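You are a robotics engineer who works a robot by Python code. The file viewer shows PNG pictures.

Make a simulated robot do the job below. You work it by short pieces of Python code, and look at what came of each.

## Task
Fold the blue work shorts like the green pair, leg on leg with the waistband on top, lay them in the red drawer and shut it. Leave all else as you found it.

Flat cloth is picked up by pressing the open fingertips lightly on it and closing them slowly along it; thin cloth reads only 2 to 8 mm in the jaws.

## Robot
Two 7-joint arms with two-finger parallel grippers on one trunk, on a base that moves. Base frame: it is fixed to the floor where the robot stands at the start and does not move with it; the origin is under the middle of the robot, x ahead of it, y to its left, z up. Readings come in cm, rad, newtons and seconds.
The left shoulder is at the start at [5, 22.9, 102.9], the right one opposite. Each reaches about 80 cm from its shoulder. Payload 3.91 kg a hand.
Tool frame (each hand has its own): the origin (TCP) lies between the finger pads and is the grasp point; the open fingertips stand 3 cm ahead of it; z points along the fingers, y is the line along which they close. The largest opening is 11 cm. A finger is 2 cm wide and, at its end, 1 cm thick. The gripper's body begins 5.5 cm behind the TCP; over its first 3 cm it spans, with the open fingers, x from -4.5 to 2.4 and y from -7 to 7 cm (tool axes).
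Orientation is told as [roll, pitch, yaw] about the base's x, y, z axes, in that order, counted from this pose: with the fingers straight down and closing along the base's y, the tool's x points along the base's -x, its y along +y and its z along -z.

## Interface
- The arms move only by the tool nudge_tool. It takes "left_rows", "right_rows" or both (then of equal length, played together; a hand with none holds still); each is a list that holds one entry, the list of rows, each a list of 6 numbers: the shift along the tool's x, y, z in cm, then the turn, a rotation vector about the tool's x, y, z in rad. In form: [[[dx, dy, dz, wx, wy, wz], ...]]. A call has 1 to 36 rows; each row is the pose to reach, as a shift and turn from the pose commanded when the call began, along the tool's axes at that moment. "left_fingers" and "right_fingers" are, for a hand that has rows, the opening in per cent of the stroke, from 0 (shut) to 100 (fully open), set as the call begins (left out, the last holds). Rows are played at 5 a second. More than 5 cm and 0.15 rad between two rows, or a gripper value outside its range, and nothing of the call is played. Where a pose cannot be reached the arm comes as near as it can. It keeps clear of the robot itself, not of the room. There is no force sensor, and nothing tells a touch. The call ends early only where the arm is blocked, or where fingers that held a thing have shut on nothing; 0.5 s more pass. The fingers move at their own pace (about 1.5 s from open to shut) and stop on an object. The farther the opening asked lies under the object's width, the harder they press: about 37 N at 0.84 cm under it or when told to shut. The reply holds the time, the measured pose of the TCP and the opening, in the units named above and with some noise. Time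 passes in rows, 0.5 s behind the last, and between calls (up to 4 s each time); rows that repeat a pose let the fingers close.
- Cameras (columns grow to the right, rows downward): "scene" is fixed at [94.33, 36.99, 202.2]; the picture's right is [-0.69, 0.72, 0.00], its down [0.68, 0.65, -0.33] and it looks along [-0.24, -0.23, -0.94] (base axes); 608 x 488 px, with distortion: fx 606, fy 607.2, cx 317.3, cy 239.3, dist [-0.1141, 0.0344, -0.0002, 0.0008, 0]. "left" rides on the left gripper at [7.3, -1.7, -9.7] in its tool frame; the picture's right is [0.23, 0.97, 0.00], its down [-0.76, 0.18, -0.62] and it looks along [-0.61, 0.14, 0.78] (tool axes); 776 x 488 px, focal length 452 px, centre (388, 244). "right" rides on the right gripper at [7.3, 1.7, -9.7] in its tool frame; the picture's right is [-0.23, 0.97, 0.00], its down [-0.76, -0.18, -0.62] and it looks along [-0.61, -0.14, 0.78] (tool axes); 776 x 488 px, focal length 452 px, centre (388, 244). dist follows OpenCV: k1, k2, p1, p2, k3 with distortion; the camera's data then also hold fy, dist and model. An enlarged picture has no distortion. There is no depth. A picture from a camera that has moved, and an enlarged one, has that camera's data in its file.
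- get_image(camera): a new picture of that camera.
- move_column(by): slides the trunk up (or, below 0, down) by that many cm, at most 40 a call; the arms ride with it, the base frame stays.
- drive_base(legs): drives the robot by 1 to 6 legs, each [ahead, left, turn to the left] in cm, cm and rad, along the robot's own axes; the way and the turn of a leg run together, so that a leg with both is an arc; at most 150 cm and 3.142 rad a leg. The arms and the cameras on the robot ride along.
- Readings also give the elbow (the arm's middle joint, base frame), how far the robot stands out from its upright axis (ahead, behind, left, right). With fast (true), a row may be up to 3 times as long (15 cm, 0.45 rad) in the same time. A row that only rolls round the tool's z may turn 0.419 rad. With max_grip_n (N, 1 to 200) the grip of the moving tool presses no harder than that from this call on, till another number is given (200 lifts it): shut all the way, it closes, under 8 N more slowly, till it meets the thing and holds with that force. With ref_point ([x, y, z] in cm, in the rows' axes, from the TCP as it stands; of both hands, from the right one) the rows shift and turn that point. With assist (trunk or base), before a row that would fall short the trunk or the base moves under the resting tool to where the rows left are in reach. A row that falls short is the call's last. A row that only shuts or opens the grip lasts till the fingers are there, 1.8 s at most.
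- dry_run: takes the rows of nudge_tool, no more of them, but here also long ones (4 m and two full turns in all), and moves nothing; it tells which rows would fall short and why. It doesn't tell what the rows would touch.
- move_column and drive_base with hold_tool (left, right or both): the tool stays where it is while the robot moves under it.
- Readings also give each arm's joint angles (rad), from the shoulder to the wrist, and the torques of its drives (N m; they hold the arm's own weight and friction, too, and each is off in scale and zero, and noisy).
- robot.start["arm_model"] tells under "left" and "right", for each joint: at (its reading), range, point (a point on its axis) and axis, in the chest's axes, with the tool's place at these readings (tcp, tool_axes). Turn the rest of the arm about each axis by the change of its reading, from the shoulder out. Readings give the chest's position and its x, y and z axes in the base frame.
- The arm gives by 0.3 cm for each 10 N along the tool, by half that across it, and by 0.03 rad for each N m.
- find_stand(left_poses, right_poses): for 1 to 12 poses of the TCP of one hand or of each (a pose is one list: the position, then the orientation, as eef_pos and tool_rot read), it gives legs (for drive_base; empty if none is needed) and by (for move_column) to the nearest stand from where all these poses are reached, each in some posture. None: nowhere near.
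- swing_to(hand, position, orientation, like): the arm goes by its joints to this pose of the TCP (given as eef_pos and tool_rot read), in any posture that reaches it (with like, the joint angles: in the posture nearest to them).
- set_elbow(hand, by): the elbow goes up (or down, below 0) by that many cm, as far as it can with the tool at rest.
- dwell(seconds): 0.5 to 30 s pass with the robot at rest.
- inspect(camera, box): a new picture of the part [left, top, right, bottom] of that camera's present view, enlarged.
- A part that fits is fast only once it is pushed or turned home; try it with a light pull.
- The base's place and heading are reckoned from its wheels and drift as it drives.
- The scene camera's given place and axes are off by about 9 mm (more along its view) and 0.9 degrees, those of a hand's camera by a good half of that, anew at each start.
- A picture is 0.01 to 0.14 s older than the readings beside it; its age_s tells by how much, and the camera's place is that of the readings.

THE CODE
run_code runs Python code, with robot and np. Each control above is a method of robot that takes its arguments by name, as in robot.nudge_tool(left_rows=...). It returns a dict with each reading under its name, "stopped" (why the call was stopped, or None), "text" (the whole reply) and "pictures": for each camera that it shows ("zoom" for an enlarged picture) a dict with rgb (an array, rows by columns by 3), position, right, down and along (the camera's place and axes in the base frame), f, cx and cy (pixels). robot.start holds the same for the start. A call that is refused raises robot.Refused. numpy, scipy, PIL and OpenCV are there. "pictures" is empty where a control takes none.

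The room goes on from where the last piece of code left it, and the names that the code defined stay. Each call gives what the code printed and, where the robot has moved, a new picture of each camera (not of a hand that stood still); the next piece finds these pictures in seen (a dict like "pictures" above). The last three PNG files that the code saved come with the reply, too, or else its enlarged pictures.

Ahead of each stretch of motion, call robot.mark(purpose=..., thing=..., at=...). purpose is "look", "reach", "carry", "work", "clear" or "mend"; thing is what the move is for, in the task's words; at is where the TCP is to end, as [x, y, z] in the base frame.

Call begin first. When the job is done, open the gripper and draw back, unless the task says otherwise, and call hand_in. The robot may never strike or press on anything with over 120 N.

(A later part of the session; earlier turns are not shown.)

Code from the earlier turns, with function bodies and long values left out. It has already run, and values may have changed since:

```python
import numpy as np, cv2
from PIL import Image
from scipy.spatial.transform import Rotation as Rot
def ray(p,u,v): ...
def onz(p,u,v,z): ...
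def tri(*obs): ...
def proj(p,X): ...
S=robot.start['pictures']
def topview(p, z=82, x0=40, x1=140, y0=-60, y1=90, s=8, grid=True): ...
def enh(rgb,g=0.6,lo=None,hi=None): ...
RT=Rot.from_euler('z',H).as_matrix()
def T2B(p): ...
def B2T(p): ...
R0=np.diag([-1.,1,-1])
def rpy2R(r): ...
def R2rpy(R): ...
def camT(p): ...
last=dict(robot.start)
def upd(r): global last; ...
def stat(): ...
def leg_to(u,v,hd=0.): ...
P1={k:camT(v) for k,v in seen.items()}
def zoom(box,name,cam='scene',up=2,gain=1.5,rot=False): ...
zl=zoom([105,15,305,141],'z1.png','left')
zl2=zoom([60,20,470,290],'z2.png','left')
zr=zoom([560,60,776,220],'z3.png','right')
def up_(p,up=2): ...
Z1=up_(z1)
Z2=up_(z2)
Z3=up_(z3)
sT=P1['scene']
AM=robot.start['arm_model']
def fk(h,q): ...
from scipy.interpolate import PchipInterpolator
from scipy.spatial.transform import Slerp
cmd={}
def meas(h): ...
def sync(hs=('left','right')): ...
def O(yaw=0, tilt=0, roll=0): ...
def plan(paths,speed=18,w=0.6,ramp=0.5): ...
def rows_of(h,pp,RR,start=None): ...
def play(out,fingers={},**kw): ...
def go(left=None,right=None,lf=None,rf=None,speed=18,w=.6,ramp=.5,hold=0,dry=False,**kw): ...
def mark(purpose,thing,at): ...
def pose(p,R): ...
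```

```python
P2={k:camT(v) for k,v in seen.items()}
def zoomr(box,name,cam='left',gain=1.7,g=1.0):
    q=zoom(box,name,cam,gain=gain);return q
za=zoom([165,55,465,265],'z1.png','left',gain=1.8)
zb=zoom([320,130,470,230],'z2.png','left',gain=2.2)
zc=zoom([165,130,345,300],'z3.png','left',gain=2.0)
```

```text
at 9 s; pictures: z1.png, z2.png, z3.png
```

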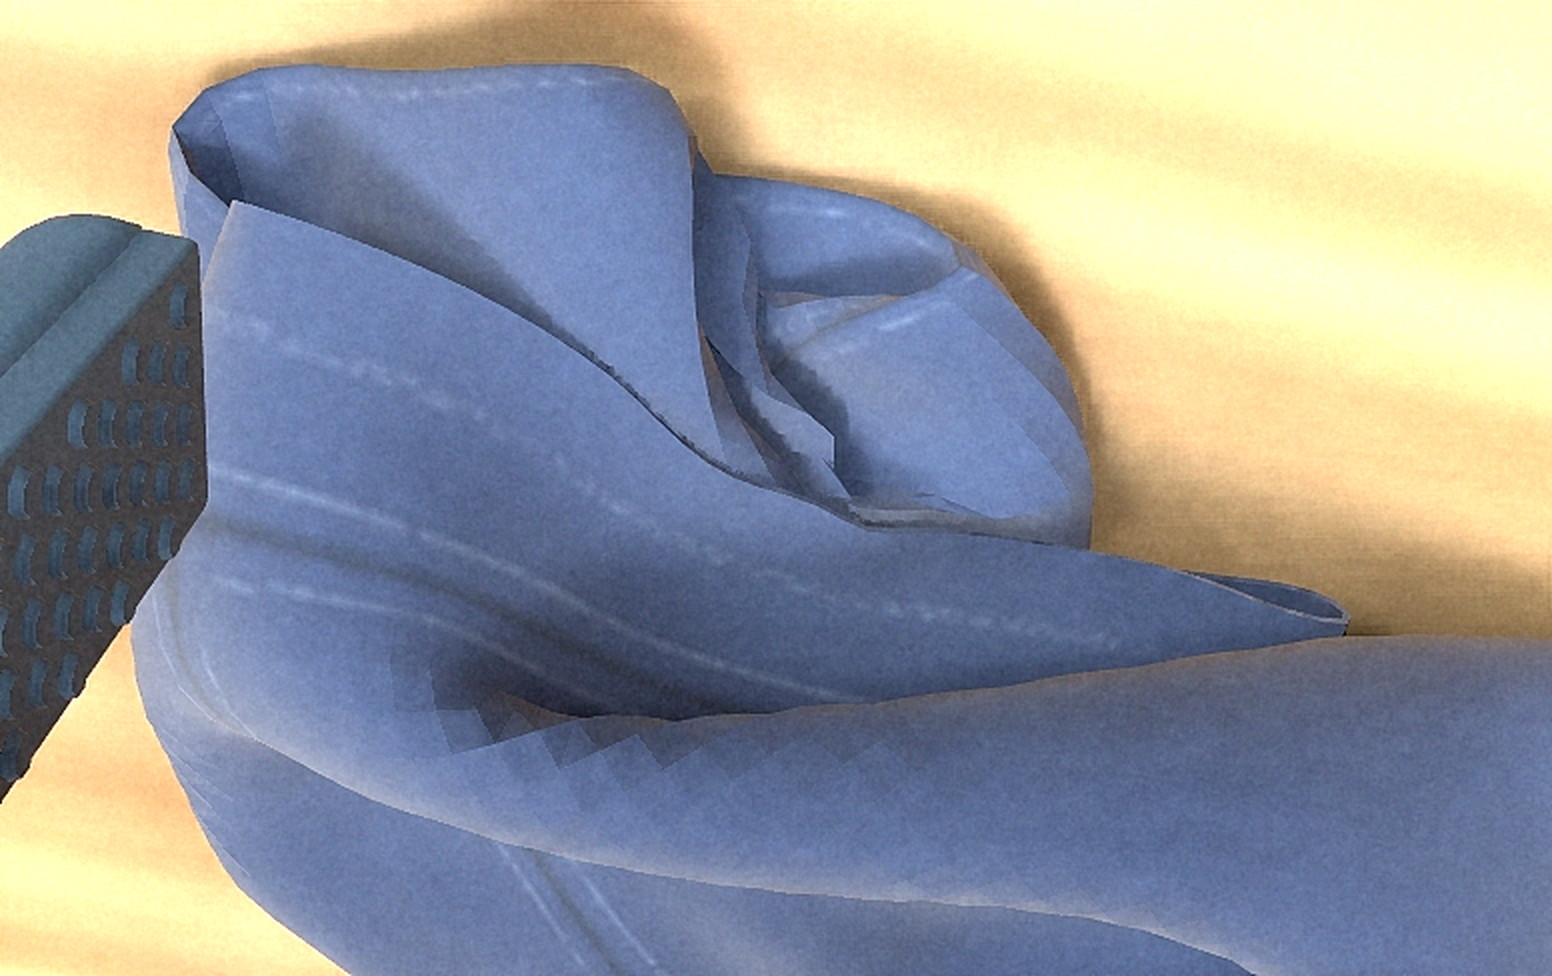

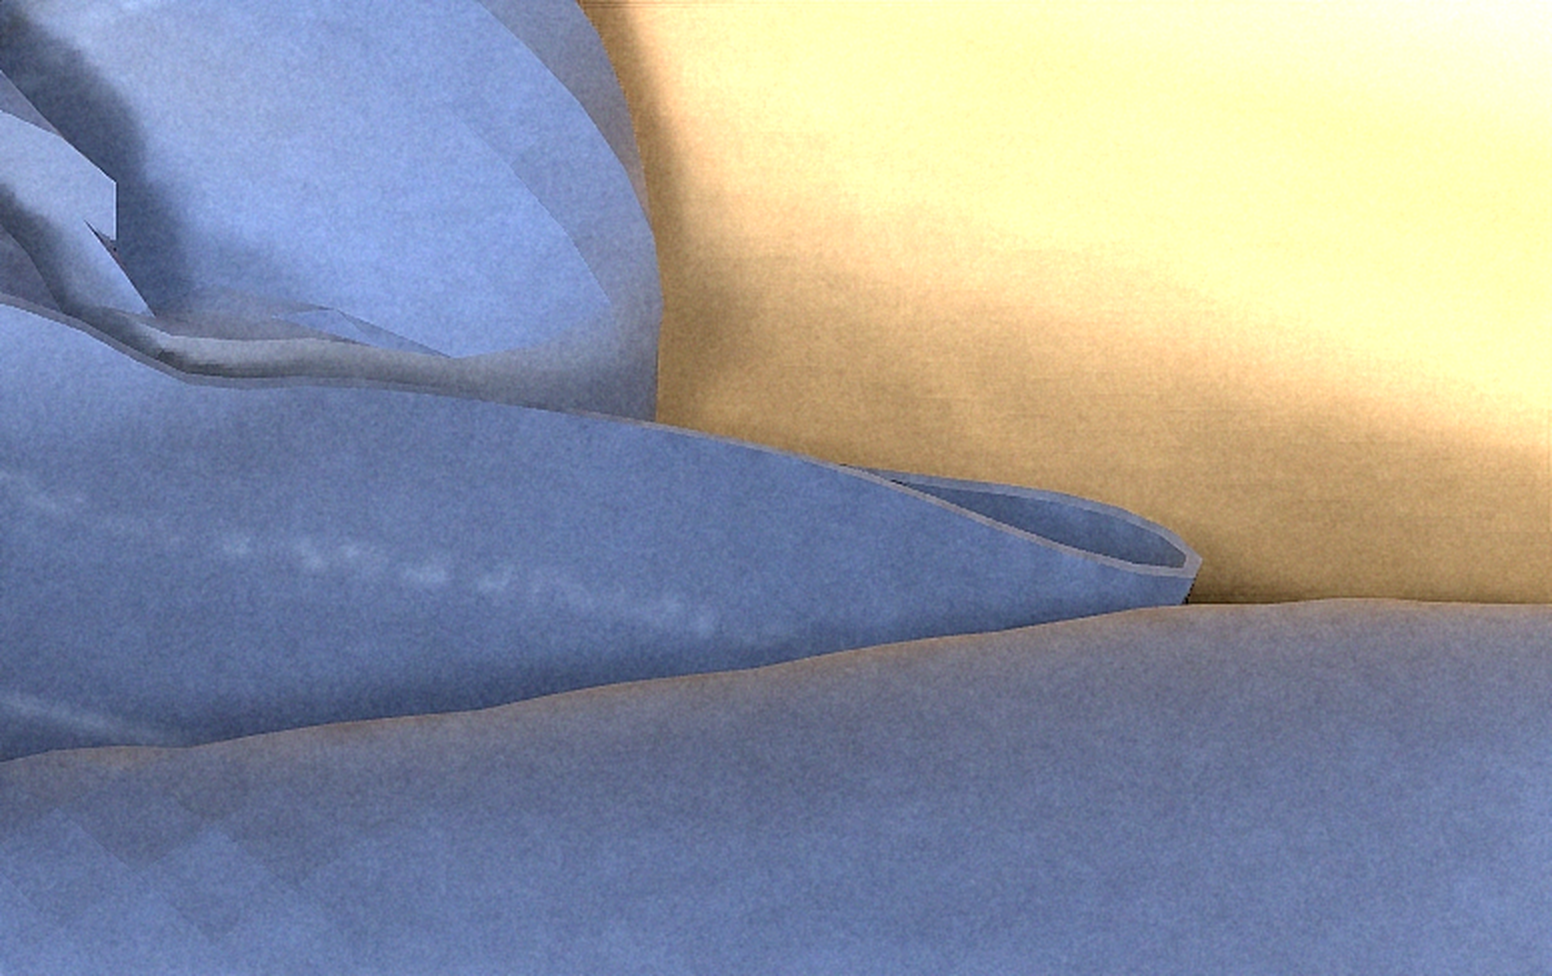

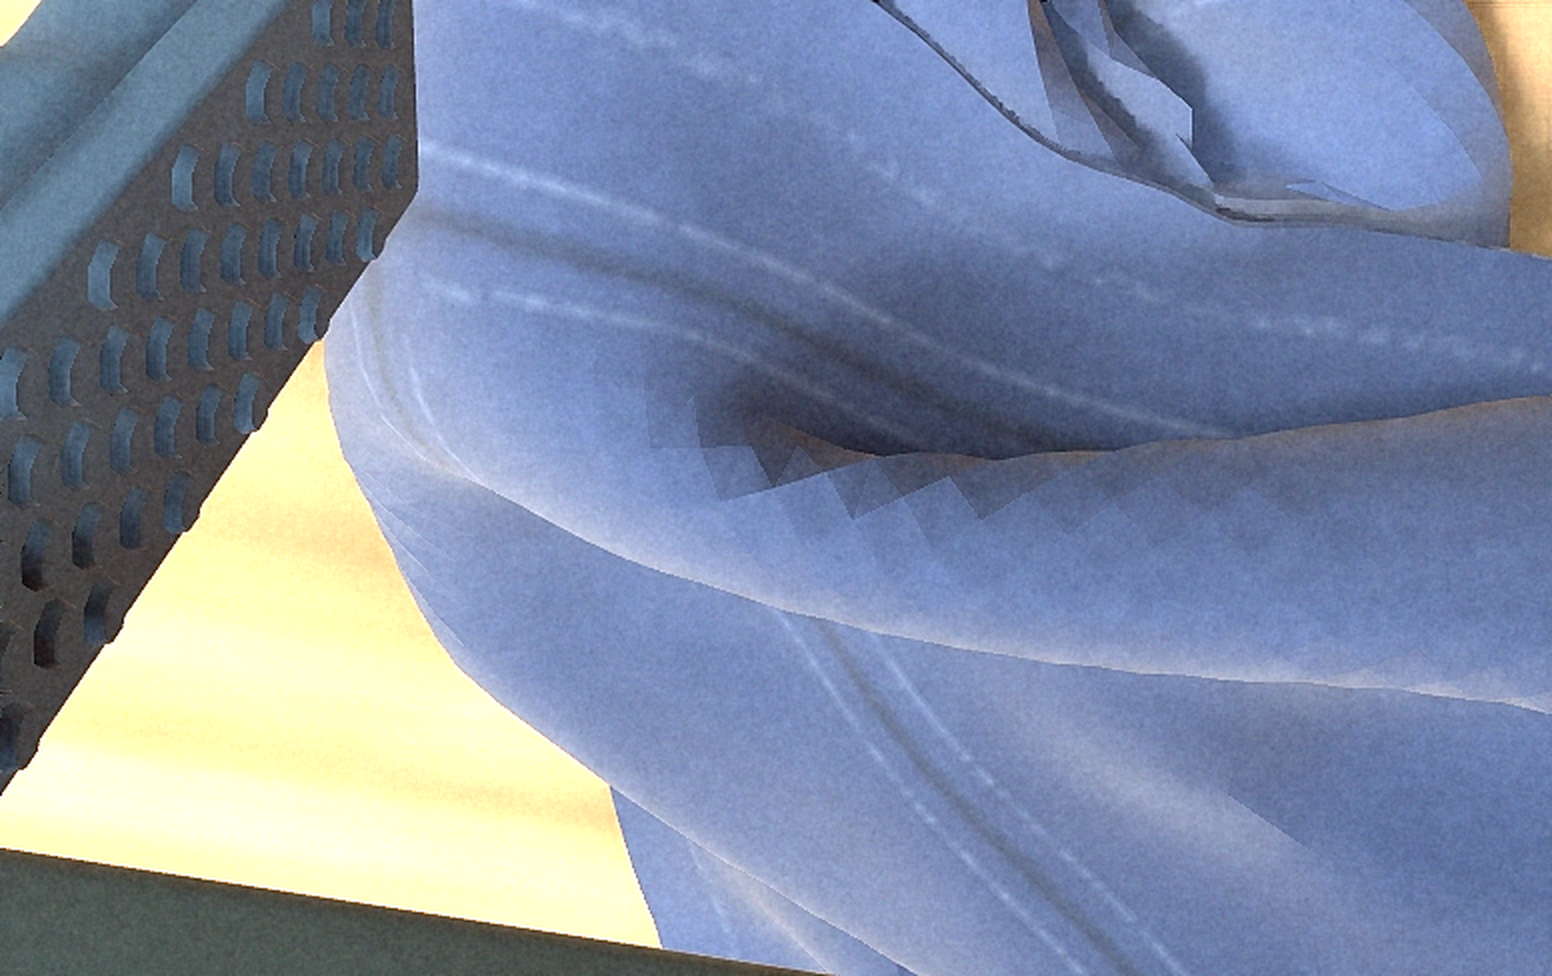

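```python
print('corner',tri((zb,1197,570),(zr,1227,335)))
print('bfold',tri((za,234,202),(zl,228,277)),tri((za,234,202),(Z1,520,112)))
print('A1',tri((za,173,128),(zl,172,232)),tri((za,173,128),(zr,205,335)))
print('A2',tri((za,965,262),(zl,1070,380)),tri((za,965,262),(zr,850,160)))
def curve3(pa,A,pb,B):
    B=np.array(B,float);t=np.linspace(0,len(B)-1,400);BB=np.stack([np.interp(t,np.arange(len(B)),B[:,i]) for i in (0,1)],-1)
    for a in A:
        res=[tri((pa,*a),(pb,*b)) for b in BB];i=int(np.argmin([r[1][0] for r in res]));print('  ',a,res[i][0],round(res[i][1][0],2),BB[i])
print('edge');curve3(za,[(450,285),(700,455),(870,527),(1090,548),(1200,578)],zl,[(228,277),(470,360),(660,482),(800,620),(980,715),(1290,785),(1400,812),(1540,860)])
print('single');curve3(za,[(370,372),(600,500),(780,580),(930,612)],zl,[(190,392),(330,435),(450,490),(570,560),(680,660),(800,745),(950,805),(1085,850)])
print('ridge sil. seen from scene/left');curve3(za,[(700,718),(900,702),(1100,672),(1300,640),(1500,637)],zl2,[(510,379),(700,381),(920,383),(1100,410),(1200,430)])
print('table edge',onz(P2['left'],600,0,82),onz(P2['left'],770,48,82))
```

```text
corner (array([71.54, 53.95, 85.78]), [0.041092091594669075, 0.041092091594687415])
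bfold (array([69.61, 38.6 , 84.57]), [0.08335219305950008, 0.08335219305949848]) (array([68.78, 39.35, 85.76]), [0.2388370182851398, 0.23883701828515158])
A1 (array([69.85, 37.27, 82.92]), [0.10692500379780456, 0.10692500379781057]) (array([68.69, 37.82, 84.07]), [0.2921649113288893, 0.2921649113289141])
A2 (array([69.04, 47.79, 83.21]), [0.07757819173794639, 0.07757819173792228]) (array([67.39, 47.73, 85.31]), [0.21489614230774118, 0.21489614230775103])
edge
   (450, 285) [69.97 41.4  84.77] 0.0 [483.33 368.56]
   (700, 455) [72.55 44.68 83.91] 0.0 [797.54 617.58]
   (870, 527) [73.39 47.22 83.71] 0.01 [1007.19  721.14]
   (1090, 548) [74.13 50.67 82.23] 0.0 [1299.65  787.37]
   (1200, 578) [74.15 52.47 82.39] 0.0 [1431.93  822.95]
single
   (370, 372) [71.05 40.55 85.47] 0.0 [391.05 462.98]
   (600, 500) [72.93 43.47 84.86] 0.0 [672.28 652.98]
   (780, 580) [74.41 46.06 84.1 ] 0.0 [905.26 787.11]
   (930, 612) [74.9  48.3  83.67] 0.08 [1085.  850.]
ridge sil. seen from scene/left
   (700, 718) [73.76 45.45 87.89] 0.0 [551.9  379.44]
   (900, 702) [73.55 48.07 87.06] 0.0 [666.19 380.64]
   (1100, 672) [73.57 50.86 85.64] 0.0 [786.57 381.79]
   (1300, 640) [73.62 53.93 84.  ] 0.01 [910.08 382.91]
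   (1500, 637) [74.02 57.43 82.48] 0.01 [1036.39  400.46]
table edge [59.86 59.37 82.  ] [59.86 70.01 82.  ]
at 9 s; pictures: none, as the robot has not moved
```

```python
def tips(h,w=None,st=None):
    st=st or last
    p=B2T(st[h+'_eef_pos']);R=RT.T@rpy2R(st[h+'_tool_rot']);w=w or st[h+'_gripper_width']
    return np.array([p+R@np.array([x,y*w/2,3]) for y in (-1,1) for x in (1,-1)])
print(proj(P2['left'],tips('left')));print(proj(P1['right'],tips('right')))
print(proj(P2['scene'],tips('left')));print(proj(P2['scene'],tips('right')))
f1=zoom([395,285,505,385],'z1.png','scene',gain=1.6)
f2=zoom([350,100,455,195],'z2.png','scene',gain=1.6)
a=P2['left']['rgb'];b=P1['right']['rgb']
def crop(a,x,y,w=60,h=90,s=6): return cv2.resize(np.clip(a[y:y+h,x:x+w]*1.6,0,255).astype(np.uint8),None,fx=s,fy=s,interpolation=cv2.INTER_CUBIC)
Image.fromarray(np.hstack([crop(a,150,90),crop(a,500,165),crop(b,190,160),crop(b,555,85)])).save('z3.png')
```

```text
[[216.49 117.48]
 [216.68 175.63]
 [560.37 190.01]
 [534.59 237.03]]
[[215.13 188.83]
 [241.12 236.17]
 [561.02 115.16]
 [560.7  173.74]]
[[412.81 321.83]
 [404.65 328.31]
 [454.06 370.81]
 [446.02 377.78]]
[[369.   130.65]
 [359.23 137.52]
 [414.51 180.62]
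 [404.66 187.96]]
at 9 s; pictures: z1.png, z2.png, z3.png
```

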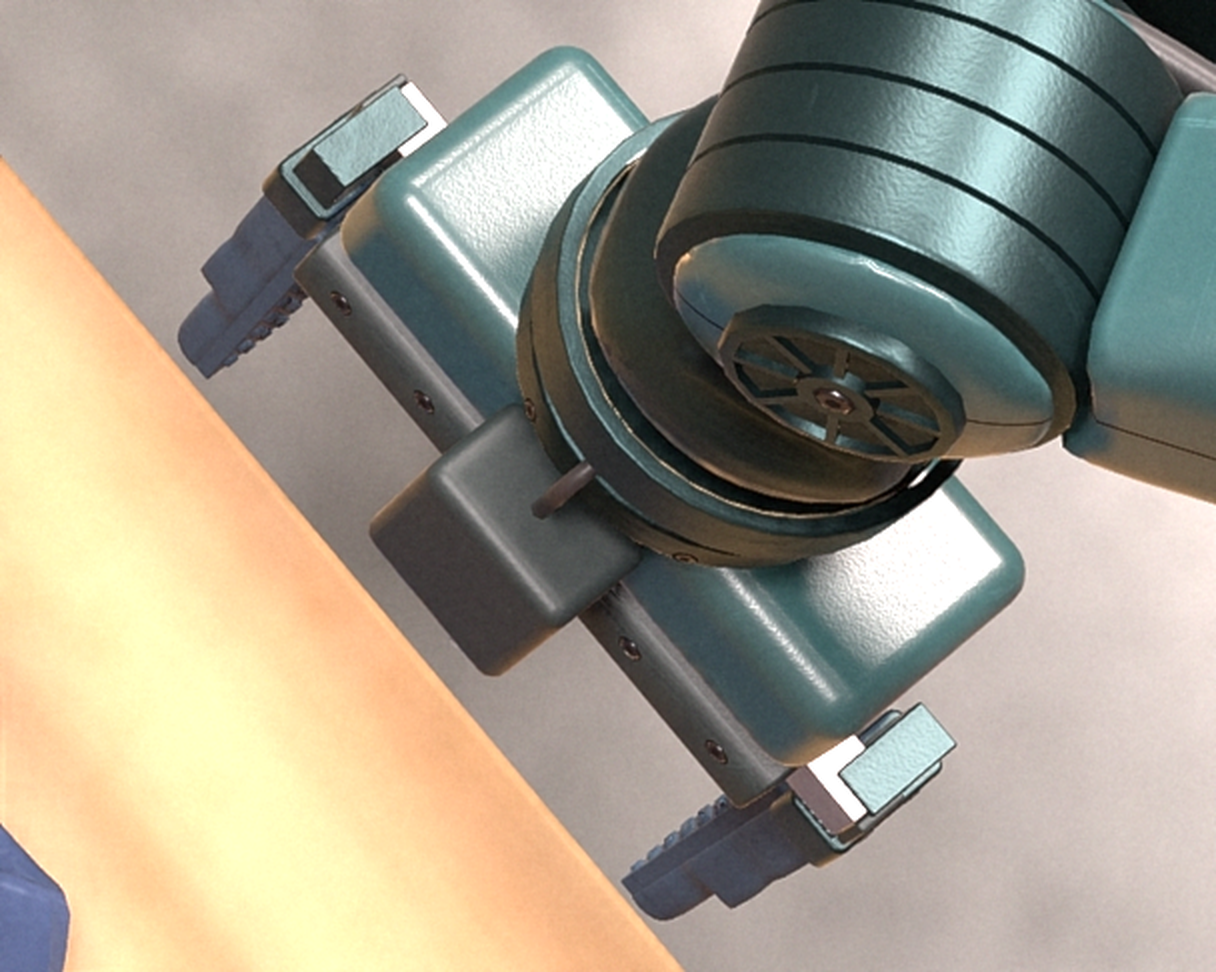

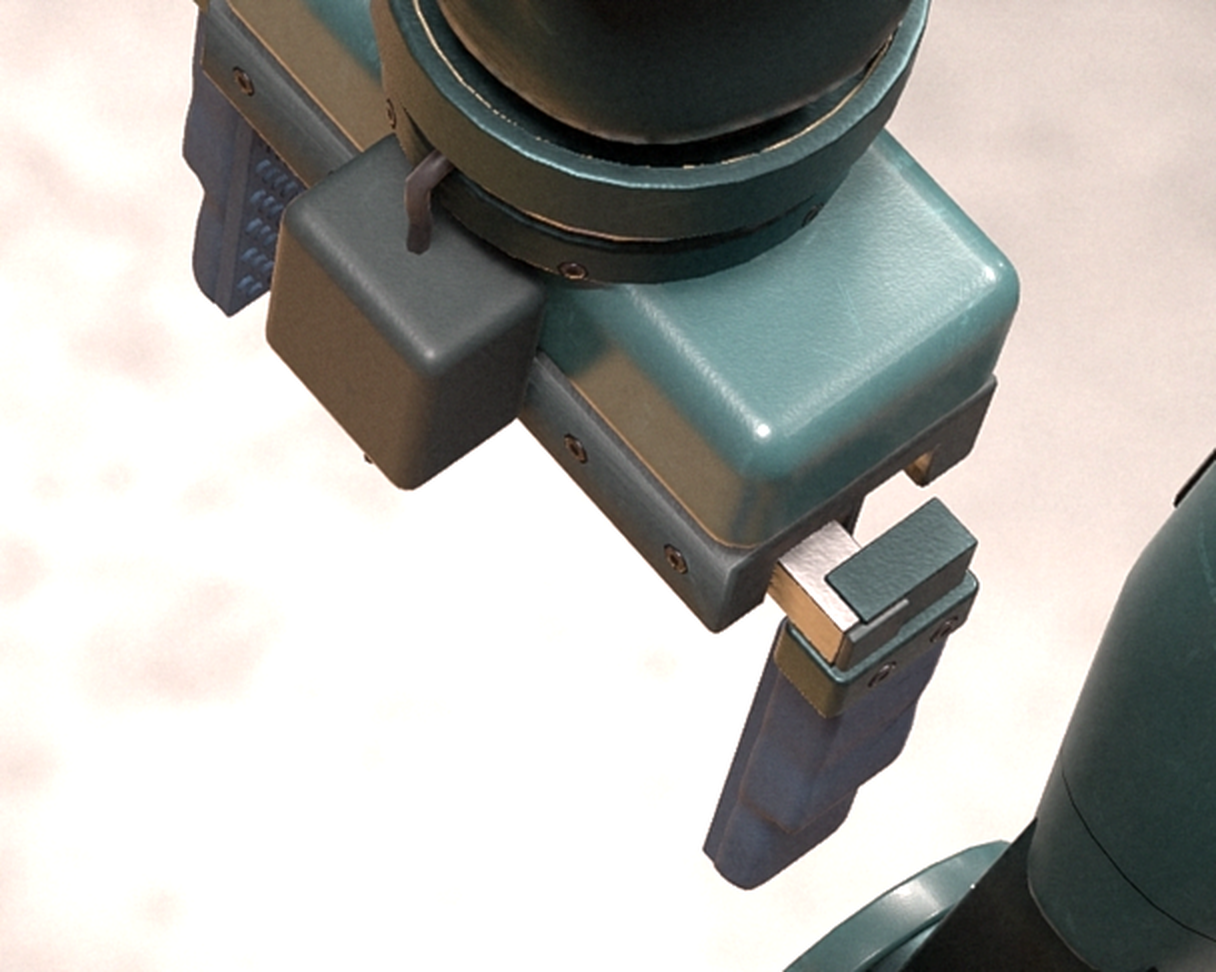

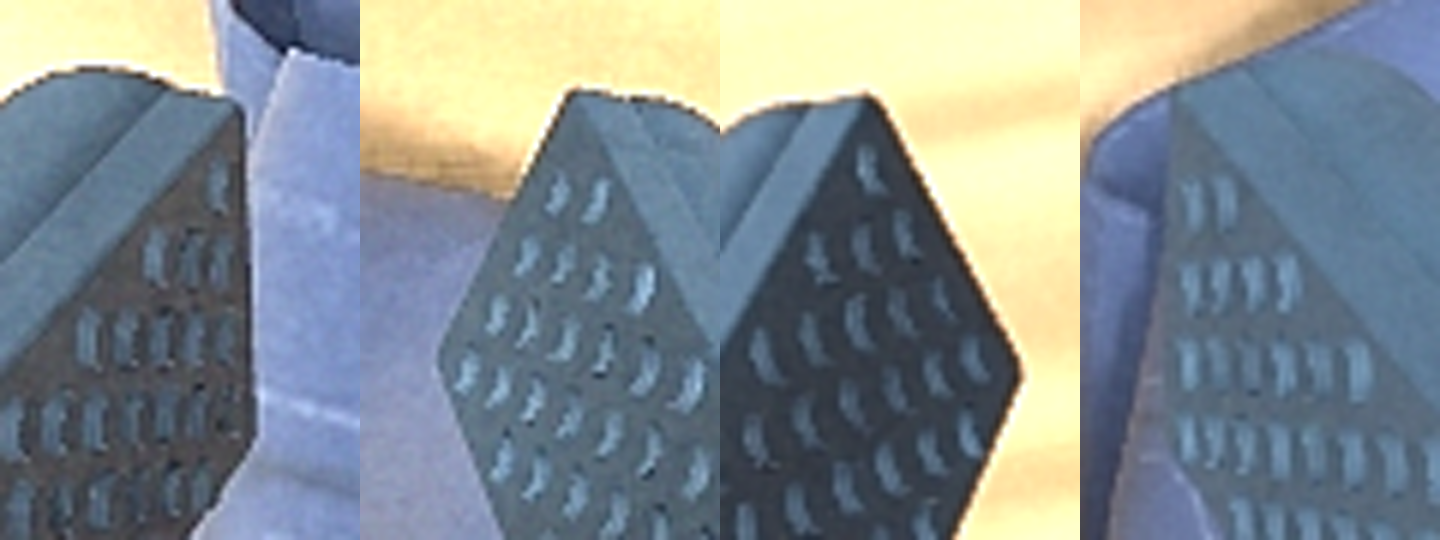

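```python
from scipy.optimize import least_squares
st0=robot.start
def tp(st,h): return B2T(st[h+'_eef_pos']),RT.T@rpy2R(st[h+'_tool_rot'])
poseL1=(np.array([60.68,59.87,117.49]),O(0,-0.3));poseR1=tp(last,'right');poseL2=tp(last,'left')
poseL0=tp(st0,'left');poseR0=tp(st0,'right')
S0={k:camT(v) for k,v in S.items()}
MOUNT={'left':np.array([7.3,-1.7,-9.7]),'right':np.array([7.3,1.7,-9.7])}
def Rc(p): return np.stack([p['right'],p['down'],p['along']],1)
MR={'left':poseL2[1].T@Rc(P2['left']),'right':poseR1[1].T@Rc(P1['right'])}
def corr(p,kind,x6,drift=None,dt=None):
    q=dict(p);R=Rc(p);pos=np.array(p['position'])+R@x6[:3];R=R@Rot.from_rotvec(x6[3:]).as_matrix()
    if dt is not None: pos=pos+dt
    if drift is not None:
        D=Rot.from_euler('z',drift[2]).as_matrix();pos=D@pos+np.r_[drift[:2],0];R=D@R
    q['position']=pos;q['right'],q['down'],q['along']=R.T;return q
def tipsP(pose_,w=11): return np.array([pose_[0]+pose_[1]@np.array([x,y*w/2,3]) for y in (-1,1) for x in (1,-1)])
tipL=np.array([(190.5,106.5),(192.7,163),(535.5,179.5),(512.8,224.5)])+.0
tipR=np.array([(214.7,175.5),(240.5,222),(570,99.5),(569,157)])+.0
# (cam dict, kind, view id)
V=dict(zl=(zl,'left','L1'),zl2=(zl2,'left','L1'),PL1=(P1['left'],'left','L1'),zr=(zr,'right','R1'),PR1=(P1['right'],'right','R1'),za=(za,'left','L2'),zb=(zb,'left','L2'),PL2=(P2['left'],'left','L2'),
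 Z1=(Z1,'scene',None),Z2=(Z2,'scene',None),sc=(S0['scene'],'scene',None),f1=(f1,'scene',None),f2=(f2,'scene',None),R0=(S0['right'],'right','R0'),L0=(S0['left'],'left','L0'))
PT={'A1':[('zl',172,232),('zr',205,335),('Z1',455,78),('za',173,128)],
 'A2':[('zl',1066,382),('zr',850,160),('za',965,262),('Z1',865,525)],
 'bf':[('zl',228,277),('za',234,202),('Z1',520,112)],
 'bc':[('zb',1197,570),('zr',1227,335)],
 'fc':[('zl2',450,846),('PR1',576,272.5),('Z2',75,340)],
 'tc':[('sc',179.5,52.3),('R0',22,293)],
 'h1':[('R0',278,221.5),('PR1',100,110)],
 'h2':[('R0',455,207),('PR1',225.5,76)],
 'dbr':[('R0',561,136.5),('L0',159,85.5),('PR1',344,22)],
 'g2':[('sc',144.3,283.3),('PR1',329,319)]}
EDGE=[('R0',300,272),('R0',600,249),('L0',160,222),('L0',540,329),('sc',360,267),('sc',544,488),('PL1',773,85),('PR1',100,129),('R0',22,293)]
names=list(PT);vids=['L0','R0','L1','R1','L2']
X0=np.array([tri(*[(V[c][0],u,v) for c,u,v in PT[n]])[0] for n in names])
def unpack(x): return dict(left=x[0:6],right=x[6:12],scene=x[12:18]),x[18:21],dict(zip(vids,x[21:36].reshape(5,3))),x[36:39],x[39:].reshape(-1,3)
def cam(c,x):
    m,dr,dv,tb,X=unpack(x);p,k,vid=V[c]
    return corr(p,k,m[k],dr if vid in('L0','R0') else None,dv.get(vid))
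def res(x):
    m,dr,dv,tb,X=unpack(x);r=[]
    C={c:cam(c,x) for c in V}
    for n,Xi in zip(names,X):
        for c,u,v in PT[n]:
            s=1.5 if C[c]['f']<700 else C[c]['f']/450*1.0
            if V[c][1]=='scene': s=C[c]['f']/606*.8
            r+=list((proj(C[c],Xi)[0]-(u,v))/s)
    r+=list(((proj(C['PL2'],tipsP(poseL2)+dv['L2'])-tipL)/2).ravel())
    r+=list(((proj(C['PR1'],tipsP(poseR1)+dv['R1'])-tipR)/2).ravel())
    r+=list(((proj(C['f1'],(tipsP(poseL2)+dv['L2'])[[1,3]])-np.array([(208,379),(622,881)]))/6).ravel())
    r+=list(((proj(C['f2'],(tipsP(poseR1)+dv['R1'])[[1,3]])-np.array([(230,316),(704,850)]))/6).ravel())
    for c,u,v in EDGE:
        P=onz(C[c],u,v,tb[0]);r.append((P[0]-tb[1]-tb[2]*P[1])/.3)
    r.append((X[names.index('tc')][2]-tb[0])/.15)
    for k in('left','right'): r+=list(m[k][:3]/.4)+list(m[k][3:]/.008)
    r+=list(m['scene'][:3]/[.7,.7,1.2])+list(m['scene'][3:]/.012)+list(dr/[.8,.8,.01])
    for k in vids: r+=list(dv[k]/.2)
    return np.array(r)
x0=np.r_[np.zeros(36),82,59,0,X0.ravel()]
so=least_squares(res,x0,loss='soft_l1');m,dr,dv,tb,X=unpack(so.x)
np.set_printoptions(precision=3)
print(m,dr,dv,tb,sep='\n');np.set_printoptions(precision=2)
for n,Xi in zip(names,X):print(n,Xi)
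print(res(so.x));print('sd tz',np.sqrt(np.linalg.inv(so.jac.T@so.jac)[36,36]))
```

```text
{'left': array([ 0.723,  0.414, -0.065,  0.002,  0.003,  0.002]), 'right': array([-0.137,  0.217,  0.296, -0.014,  0.002, -0.   ]), 'scene': array([-0.22 ,  0.157,  2.05 , -0.006, -0.005, -0.006])}
[-0.024  0.772  0.002]
{'L0': array([-0.011, -0.002, -0.005]), 'R0': array([ 0.01 ,  0.037, -0.05 ]), 'L1': array([ 0.001, -0.003, -0.029]), 'R1': array([-0.031,  0.092,  0.075]), 'L2': array([ 0.016, -0.126,  0.044])}
[81.506 60.358 -0.007]
A1 [69.99 37.99 82.88]
A2 [69.16 48.58 83.23]
bf [69.68 39.37 84.69]
bc [74.03 55.63 83.15]
fc [95.21 40.87 82.61]
tc [ 60.76 -39.7   81.5 ]
h1 [ 60.42 -17.14  73.51]
h2 [60.01  0.91 73.9 ]
dbr [60.03 15.13 60.77]
g2 [97.18  3.07 81.62]
[ 0.03  0.31  0.49 -0.19 -0.45  0.04 -0.2  -0.26  0.22 -0.17 -0.25  0.11
 -0.1   0.16  0.43  0.01 -0.39  0.1   0.25 -0.08 -0.02  0.03  0.06  0.23
 -0.2  -0.29  0.18 -0.42  0.11  0.96 -0.07 -0.11  0.01 -0.14  0.07  0.03
  0.13 -0.19 -0.14  0.26  0.02 -0.04 -0.02  0.05 -0.1   0.25  0.01 -0.05
  0.09 -0.23 -0.   -0.01  0.01 -0.    0.09 -0.61  0.11  0.66  0.22 -0.48
 -0.33  0.88 -0.1  -0.52  0.37  0.73 -0.06 -0.86 -0.28  0.94  0.56  0.93
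 -0.24 -0.55  0.28  0.7  -0.51 -0.74  0.1  -0.25 -0.37  0.36 -0.06  0.09
 -0.02 -0.16  0.32 -0.04  1.81  1.04 -0.16  0.28  0.43  0.23 -0.34  0.54
  0.74 -1.74  0.21 -0.01 -0.31  0.22  1.71 -0.53 -0.42 -0.49 -0.03  0.97
  0.23 -0.06 -0.01 -0.02  0.05  0.18 -0.25  0.01 -0.01 -0.14 -0.15  0.46
  0.37  0.08 -0.63  0.22]
sd tz 0.4270958419876648
at 9 s; pictures: none, as the robot has not moved
```

```python
MC=m;ZT=81.5
def fix(p,kind): return corr(p,kind,MC[kind])
def C(kind): return fix(camT(seen[kind]),kind)
za_,zl_,zl2_=fix(za,'left'),fix(zl,'left'),fix(zl2,'left')
print('edge');curve3(za_,[(450,285),(700,455),(870,527),(1090,548),(1200,578)],zl_,[(228,277),(470,360),(660,482),(800,620),(980,715),(1290,785),(1400,812),(1540,860)])
print('single');curve3(za_,[(370,372),(600,500),(780,580),(930,612)],zl_,[(190,392),(330,435),(450,490),(570,560),(680,660),(800,745),(950,805),(1085,850)])
print('ridge');curve3(za_,[(700,718),(900,702),(1100,672),(1300,640),(1500,637)],zl2_,[(510,379),(700,381),(920,383),(1100,410),(1200,430)])
Z3_=fix(Z3,'scene');sc_=fix(S0['scene'],'scene')
print('ridge2');curve3(za_,[(700,718),(900,702),(1100,672),(1300,640),(1500,637)],sc_,[(362,366),(375,384),(388,401),(400,418),(411,435),(421,453)])
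t=topview(sc_,z=84,x0=58,x1=102,y0=28,y1=74,s=22)
t=np.clip(t*1.5,0,255).astype(np.uint8)
for n in('A1','A2','bf','bc','fc'):
    Xi=X[names.index(n)];cv2.circle(t,(int((74-Xi[1])*22),int((102-Xi[0])*22)),5,(255,0,0),-1)
Image.fromarray(t).save('top.png')
```

```text
edge
   (450, 285) [69.81 42.31 85.23] 0.0 [473.33 362.14]
   (700, 455) [72.23 45.59 84.54] 0.0 [785.26 605.47]
   (870, 527) [73.35 48.09 84.  ] 0.01 [1001.75  719.91]
   (1090, 548) [74.06 51.54 82.55] 0.0 [1293.86  785.95]
   (1200, 578) [74.08 53.34 82.71] 0.0 [1427.02  821.26]
single
   (370, 372) [70.96 41.44 85.84] 0.0 [382.63 459.12]
   (600, 500) [72.65 44.39 85.43] 0.0 [660.7  642.46]
   (780, 580) [74.3  46.93 84.46] 0.0 [897.37 783.95]
   (930, 612) [74.92 49.2  83.85] 0.05 [1085.  850.]
ridge
   (700, 718) [73.76 46.32 88.13] 0.01 [550.   379.42]
   (900, 702) [73.55 48.94 87.31] 0.01 [664.29 380.62]
   (1100, 672) [73.55 51.72 85.91] 0.01 [784.36 381.77]
   (1300, 640) [73.59 54.8  84.28] 0.01 [907.87 382.89]
   (1500, 637) [73.99 58.31 82.78] 0.0 [1034.59  400.19]
ridge2
   (700, 718) [73.42 46.35 88.48] 0.01 [371.77 379.53]
   (900, 702) [73.36 48.92 87.52] 0.0 [380.41 391.07]
   (1100, 672) [73.25 51.65 86.25] 0.01 [389.56 403.22]
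   (1300, 640) [73.23 54.68 84.72] 0.01 [399.19 416.85]
   (1500, 637) [73.38 58.   83.53] 0.01 [409.04 431.97]
at 9 s; pictures: top.png
```

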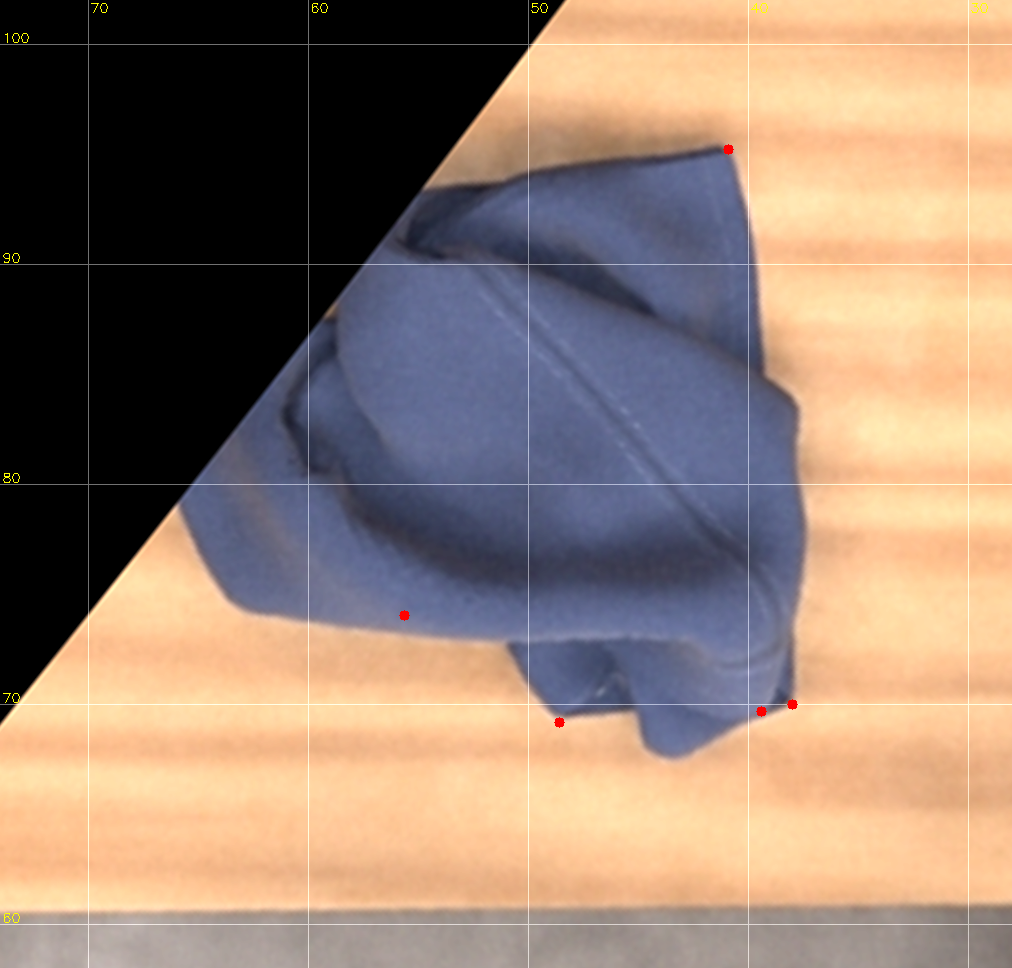

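```python
Z1_=fix(Z1,'scene');zc_=fix(zc,'left');zr_=fix(zr,'right')
print('T',tri((zl_,140,615),(Z1_,365,190)))
print('band seam');curve3(zc_,[(450,228),(600,268),(750,318),(880,375)],Z1_,[(365,190),(410,203),(450,228),(490,272),(512,330),(517,400)])
print('outer');curve3(zc_,[(430,152),(600,198),(760,262),(900,332)],Z1_,[(405,175),(450,200),(490,240),(520,295),(531,360),(528,420)])
print('centre seam');curve3(zc_,[(375,300),(390,380),(440,455),(830,650),(960,810)],Z1_,[(350,197),(310,228),(275,280),(252,345),(245,430),(238,540),(205,700),(175,850),(152,970)])
print('edge');curve3(za_,[(300,222),(450,285),(600,365)],Z1_,[(520,112),(575,150),(615,220),(640,300),(649,380),(640,480),(650,560)])
print('flap top',tri((za_,630,70),(zr_,590,125)), tri((za_,640,75),(Z1_,770,230)))
```

```text
T (array([72.99, 39.  , 86.94]), [0.017324502564454634, 0.01732450256444709])
band seam
   (450, 228) [72.43 40.2  87.74] 0.0 [436.67 219.67]
   (600, 268) [72.39 41.76 87.94] 0.0 [496.78 289.88]
   (750, 318) [73.09 43.19 87.52] 0.0 [516.   385.96]
   (880, 375) [73.32 44.01 87.75] 0.62 [517. 400.]
outer
   (430, 152) [72.03 39.83 87.1 ] 0.0 [439.4  194.11]
   (600, 198) [71.98 41.62 87.35] 0.0 [508.2  273.36]
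   (760, 262) [72.73 43.18 87.02] 0.0 [530.22 375.64]
   (900, 332) [73.28 44.22 87.07] 0.49 [528. 420.]
centre seam
   (375, 300) [74.43 39.01 86.96] 0.0 [300.09 242.73]
   (390, 380) [75.12 39.26 87.45] 0.0 [278.33 275.05]
   (440, 455) [76.   39.78 87.63] 0.0 [257.36 329.85]
   (830, 650) [80.27 43.89 85.91] 0.0 [206.49 692.78]
   (960, 810) [82.57 45.84 86.42] 0.0 [170.91 871.35]
edge
   (300, 222) [69.41 40.46 85.15] 0.0 [572.11 148.  ]
   (450, 285) [69.8  42.32 85.25] 0.0 [622.89 245.26]
   (600, 365) [70.75 44.21 84.96] 0.0 [647.65 367.97]
flap top (array([67.48, 44.09, 83.22]), [0.02521449593049111, 0.02521449593050565]) (array([67.33, 43.92, 83.46]), [0.331175980854607, 0.3311759808546102])
at 9 s; pictures: none, as the robot has not moved
```

```python
Rg=O(0,40);dg=Rg[:,2];tipg=np.array([72.6,39.3,84.5]);pg=tipg-3*dg
mark('reach','blue work shorts (waistband middle)',pg)
go(left=[(pg-6*dg,Rg)],lf=52,speed=14)
c=C('left');im=c['rgb'].copy()
for P in [(69.68,39.37,84.69),(73,39,86.94),(69.99,37.99,82.88),(69.16,48.58,83.23)]: print(proj(c,P))
```

```text
left at [66.86 39.35 91.32] err [ 0.05  0.05 -0.07] aerr 0.002 w 5.68
[[196.21  98.48]]
[[182.71 164.57]]
[[182.81  82.4 ]]
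[[353.46 111.65]]
at 11 s; pictures: scene, left
```

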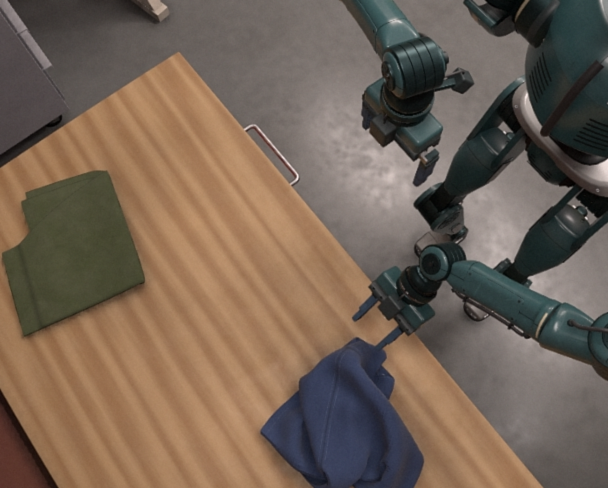

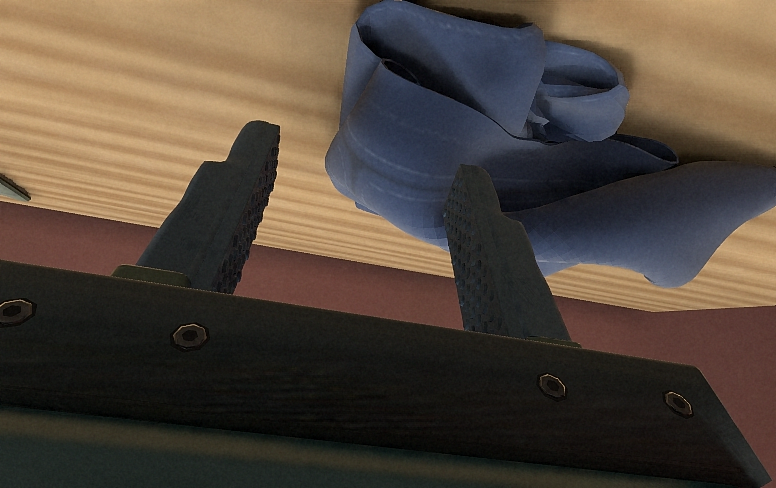

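```python
c=C('left');P3=c
for P in [(69.68,39.37,84.69),(73,39,86.94),(69.99,37.99,82.88),(69.16,48.58,83.23),(74,55.6,83.15)]: print(proj(c,P))
print(proj(c,tipsP((pg,Rg),5.7)))
def zz(box,name,cam='left',gain=1.8): return fix(zoom(box,name,cam,gain=gain),cam)
zd=zz([300,0,560,230],'z1.png',gain=2.2)
ze=zz([480,10,740,200],'z2.png',gain=2.4)
```

```text
[[382.23  68.89]]
[[353.2  157.39]]
[[352.08  22.43]]
[[619.7   82.83]]
[[678.87 161.69]]
[[306.37  63.76]
 [300.94 110.13]
 [440.6   95.  ]
 [427.42 137.64]]
at 11 s; pictures: z1.png, z2.png
```

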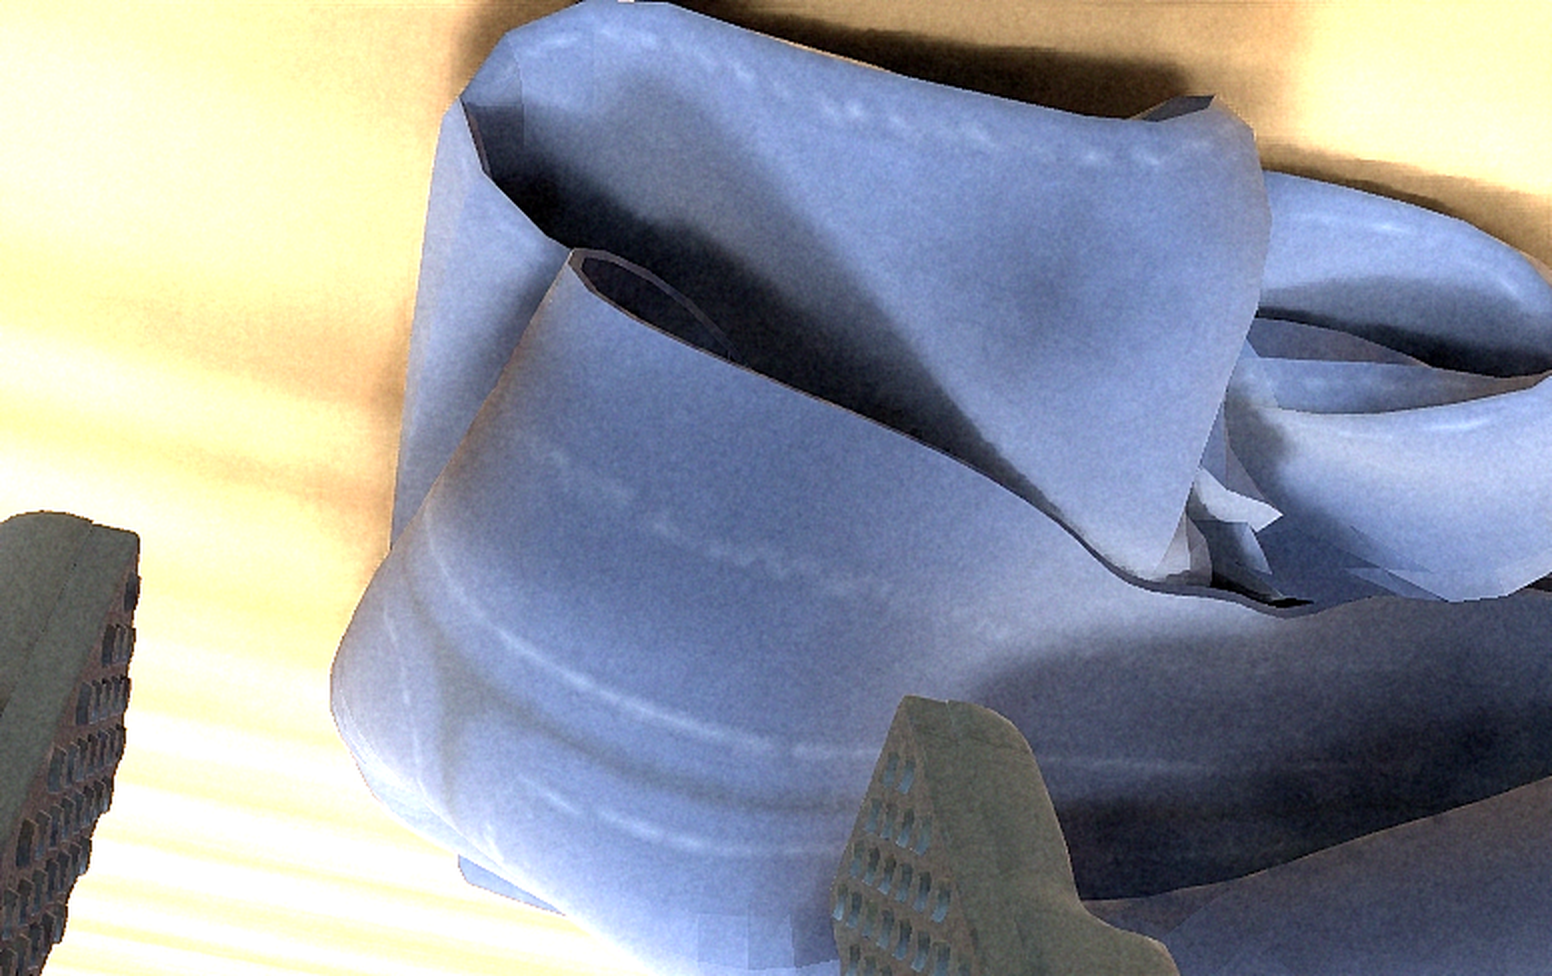

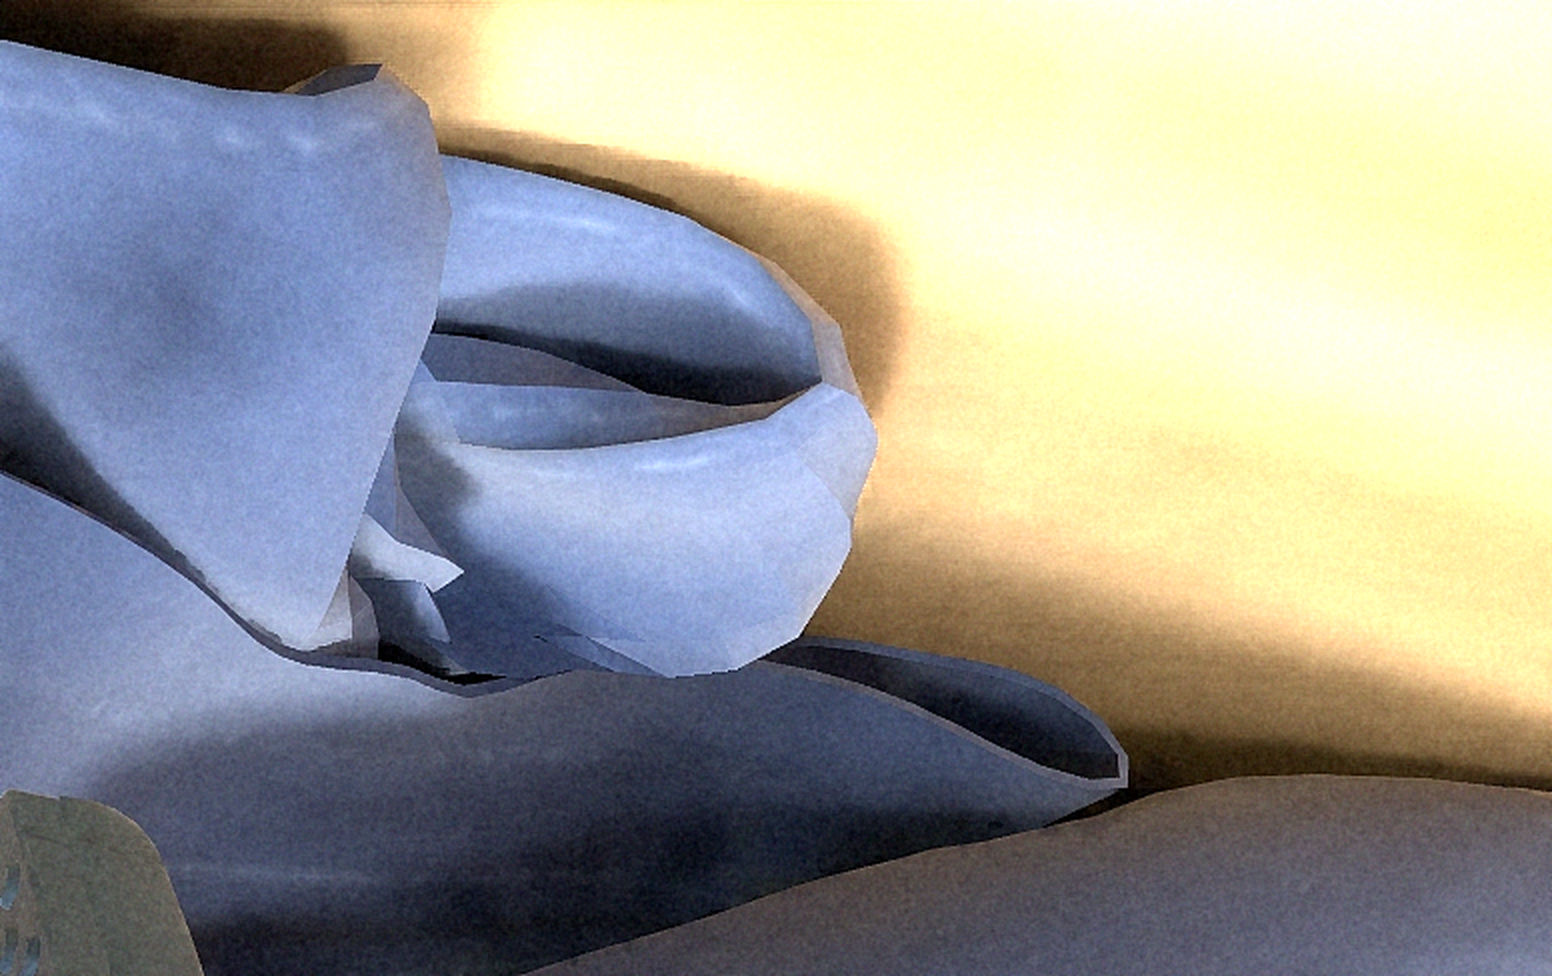

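```python
mark('reach','blue work shorts (waistband)',pg)
go(left=[(pg+np.array([0,.4,0]),Rg)],speed=8)
def grip(hs,val=0,n=1,**kw):
    a={}
    for h in hs: a[h+'_rows']=[[[0,0,0,0,0,0]]*n];a[h+'_fingers']=val
    r=upd(robot.nudge_tool(**a,**kw));print('grip',[(h,last[h+'_gripper_width']) for h in hs],r['stopped']);return r
r=grip(['left'])
```

```text
left at [70.68 39.72 86.76] err [ 0.01  0.02 -0.04] aerr 0.003 w 5.68
grip [('left', 0.52)] None
at 14 s; pictures: scene, left
```

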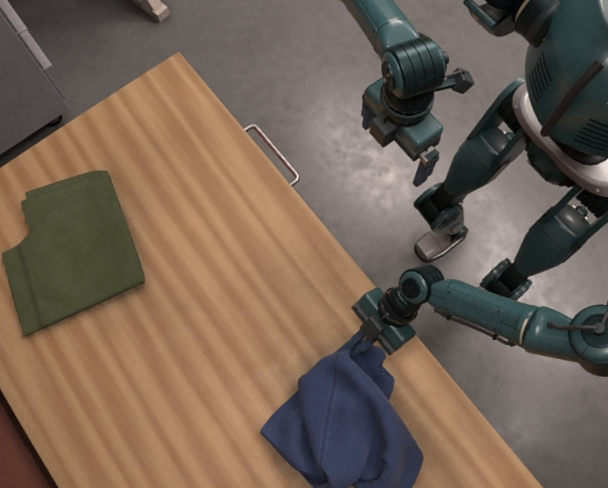

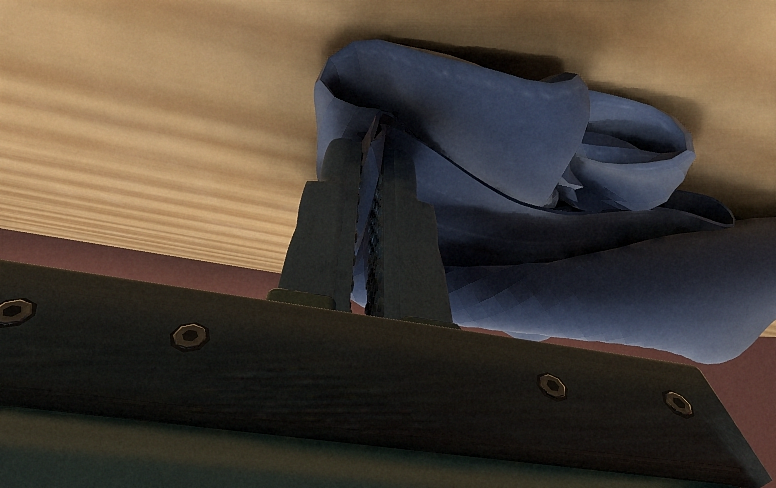

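```python
mark('work','blue work shorts (lift to shake out)',(77,40,138))
upd(robot.drive_base(legs=[[19.5,0,0]],hold_tool='left'));stat();sync()
path=[((72,39.7,95),O(5,25)),((75,40,115),O(45,-10)),((77,40,138),O(100,-50))]
r=go(left=path,dry=True)
```

```text
left T [70.85 39.79 86.75] rpy [ 0.  -0.7 -0. ] w 0.52 elb [ 66.41  65.63 114.4 ] q [1.354, 0.342, -2.142, 2.096, -2.763, 1.468, -1.037]
right T [ 72.89  23.02 120.58] rpy [ 0.    0.01 -0.  ] w 10.99 elb [ 63.04  -4.24 131.81] q [1.936, 0.578, -1.447, 1.792, -1.183, 1.808, -1.854]
base T [32.38 33.45] 0.005 chest z 121.89 stopped None t 18.7 [45.0, 30.0, 38.0, 44.0]
dry 23 every row is in reach
at 19 s; pictures: scene, right
```

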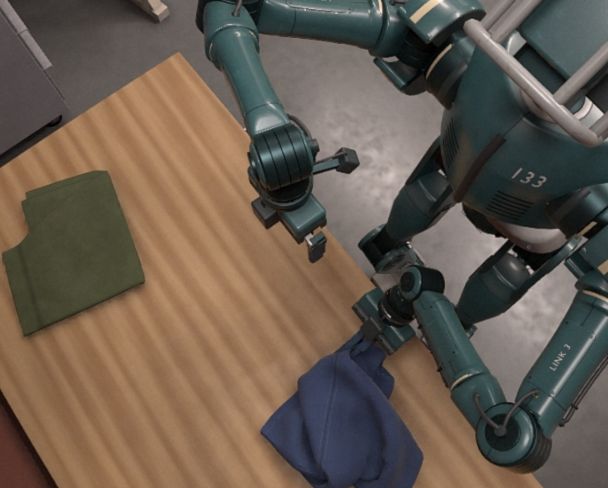

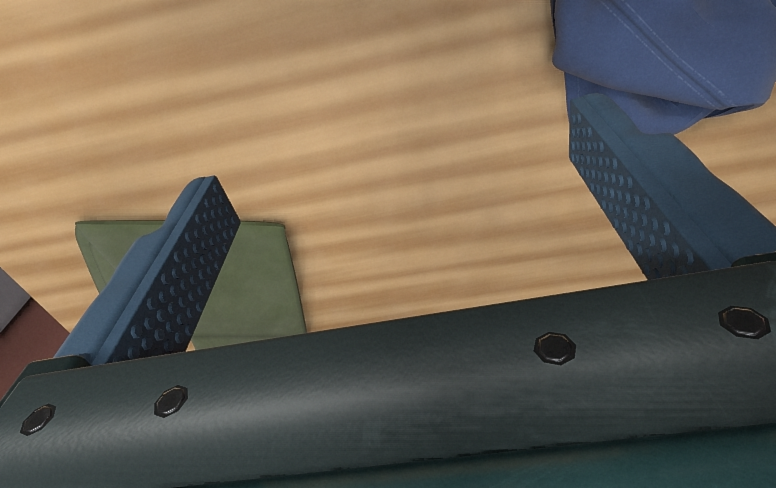

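```python
rp=[((72,17,120.5),O(20,12)),((72,12,120),O(50,35)),((72,10,120),O(75,58))]
r=go(left=path,right=rp,dry=True)
if 'every row' in r['text']:
    go(left=path,right=rp,speed=14,w=.5)
stat()
```

```text
dry 24 right hand would fall short: row 14, 15, 16, 17, 18, 19, 20, 21, 22, 23, 24 (row 14: joint 7 at its end (1 is at the shoulder); short by 0.3 cm and 0.07 rad; another posture of the arm reaches the last pose; with assist the robot looks for a place from which the rows are in reach)
left T [70.85 39.79 86.75] rpy [ 0.  -0.7 -0. ] w 0.52 elb [ 66.41  65.63 114.4 ] q [1.354, 0.342, -2.142, 2.096, -2.763, 1.468, -1.037]
right T [ 72.89  23.02 120.58] rpy [ 0.    0.01 -0.  ] w 10.99 elb [ 63.04  -4.24 131.81] q [1.936, 0.578, -1.447, 1.792, -1.183, 1.808, -1.854]
base T [32.38 33.45] 0.005 chest z 121.89 stopped None t 18.7 [45.0, 30.0, 38.0, 44.0]
at 19 s; pictures: scene
```

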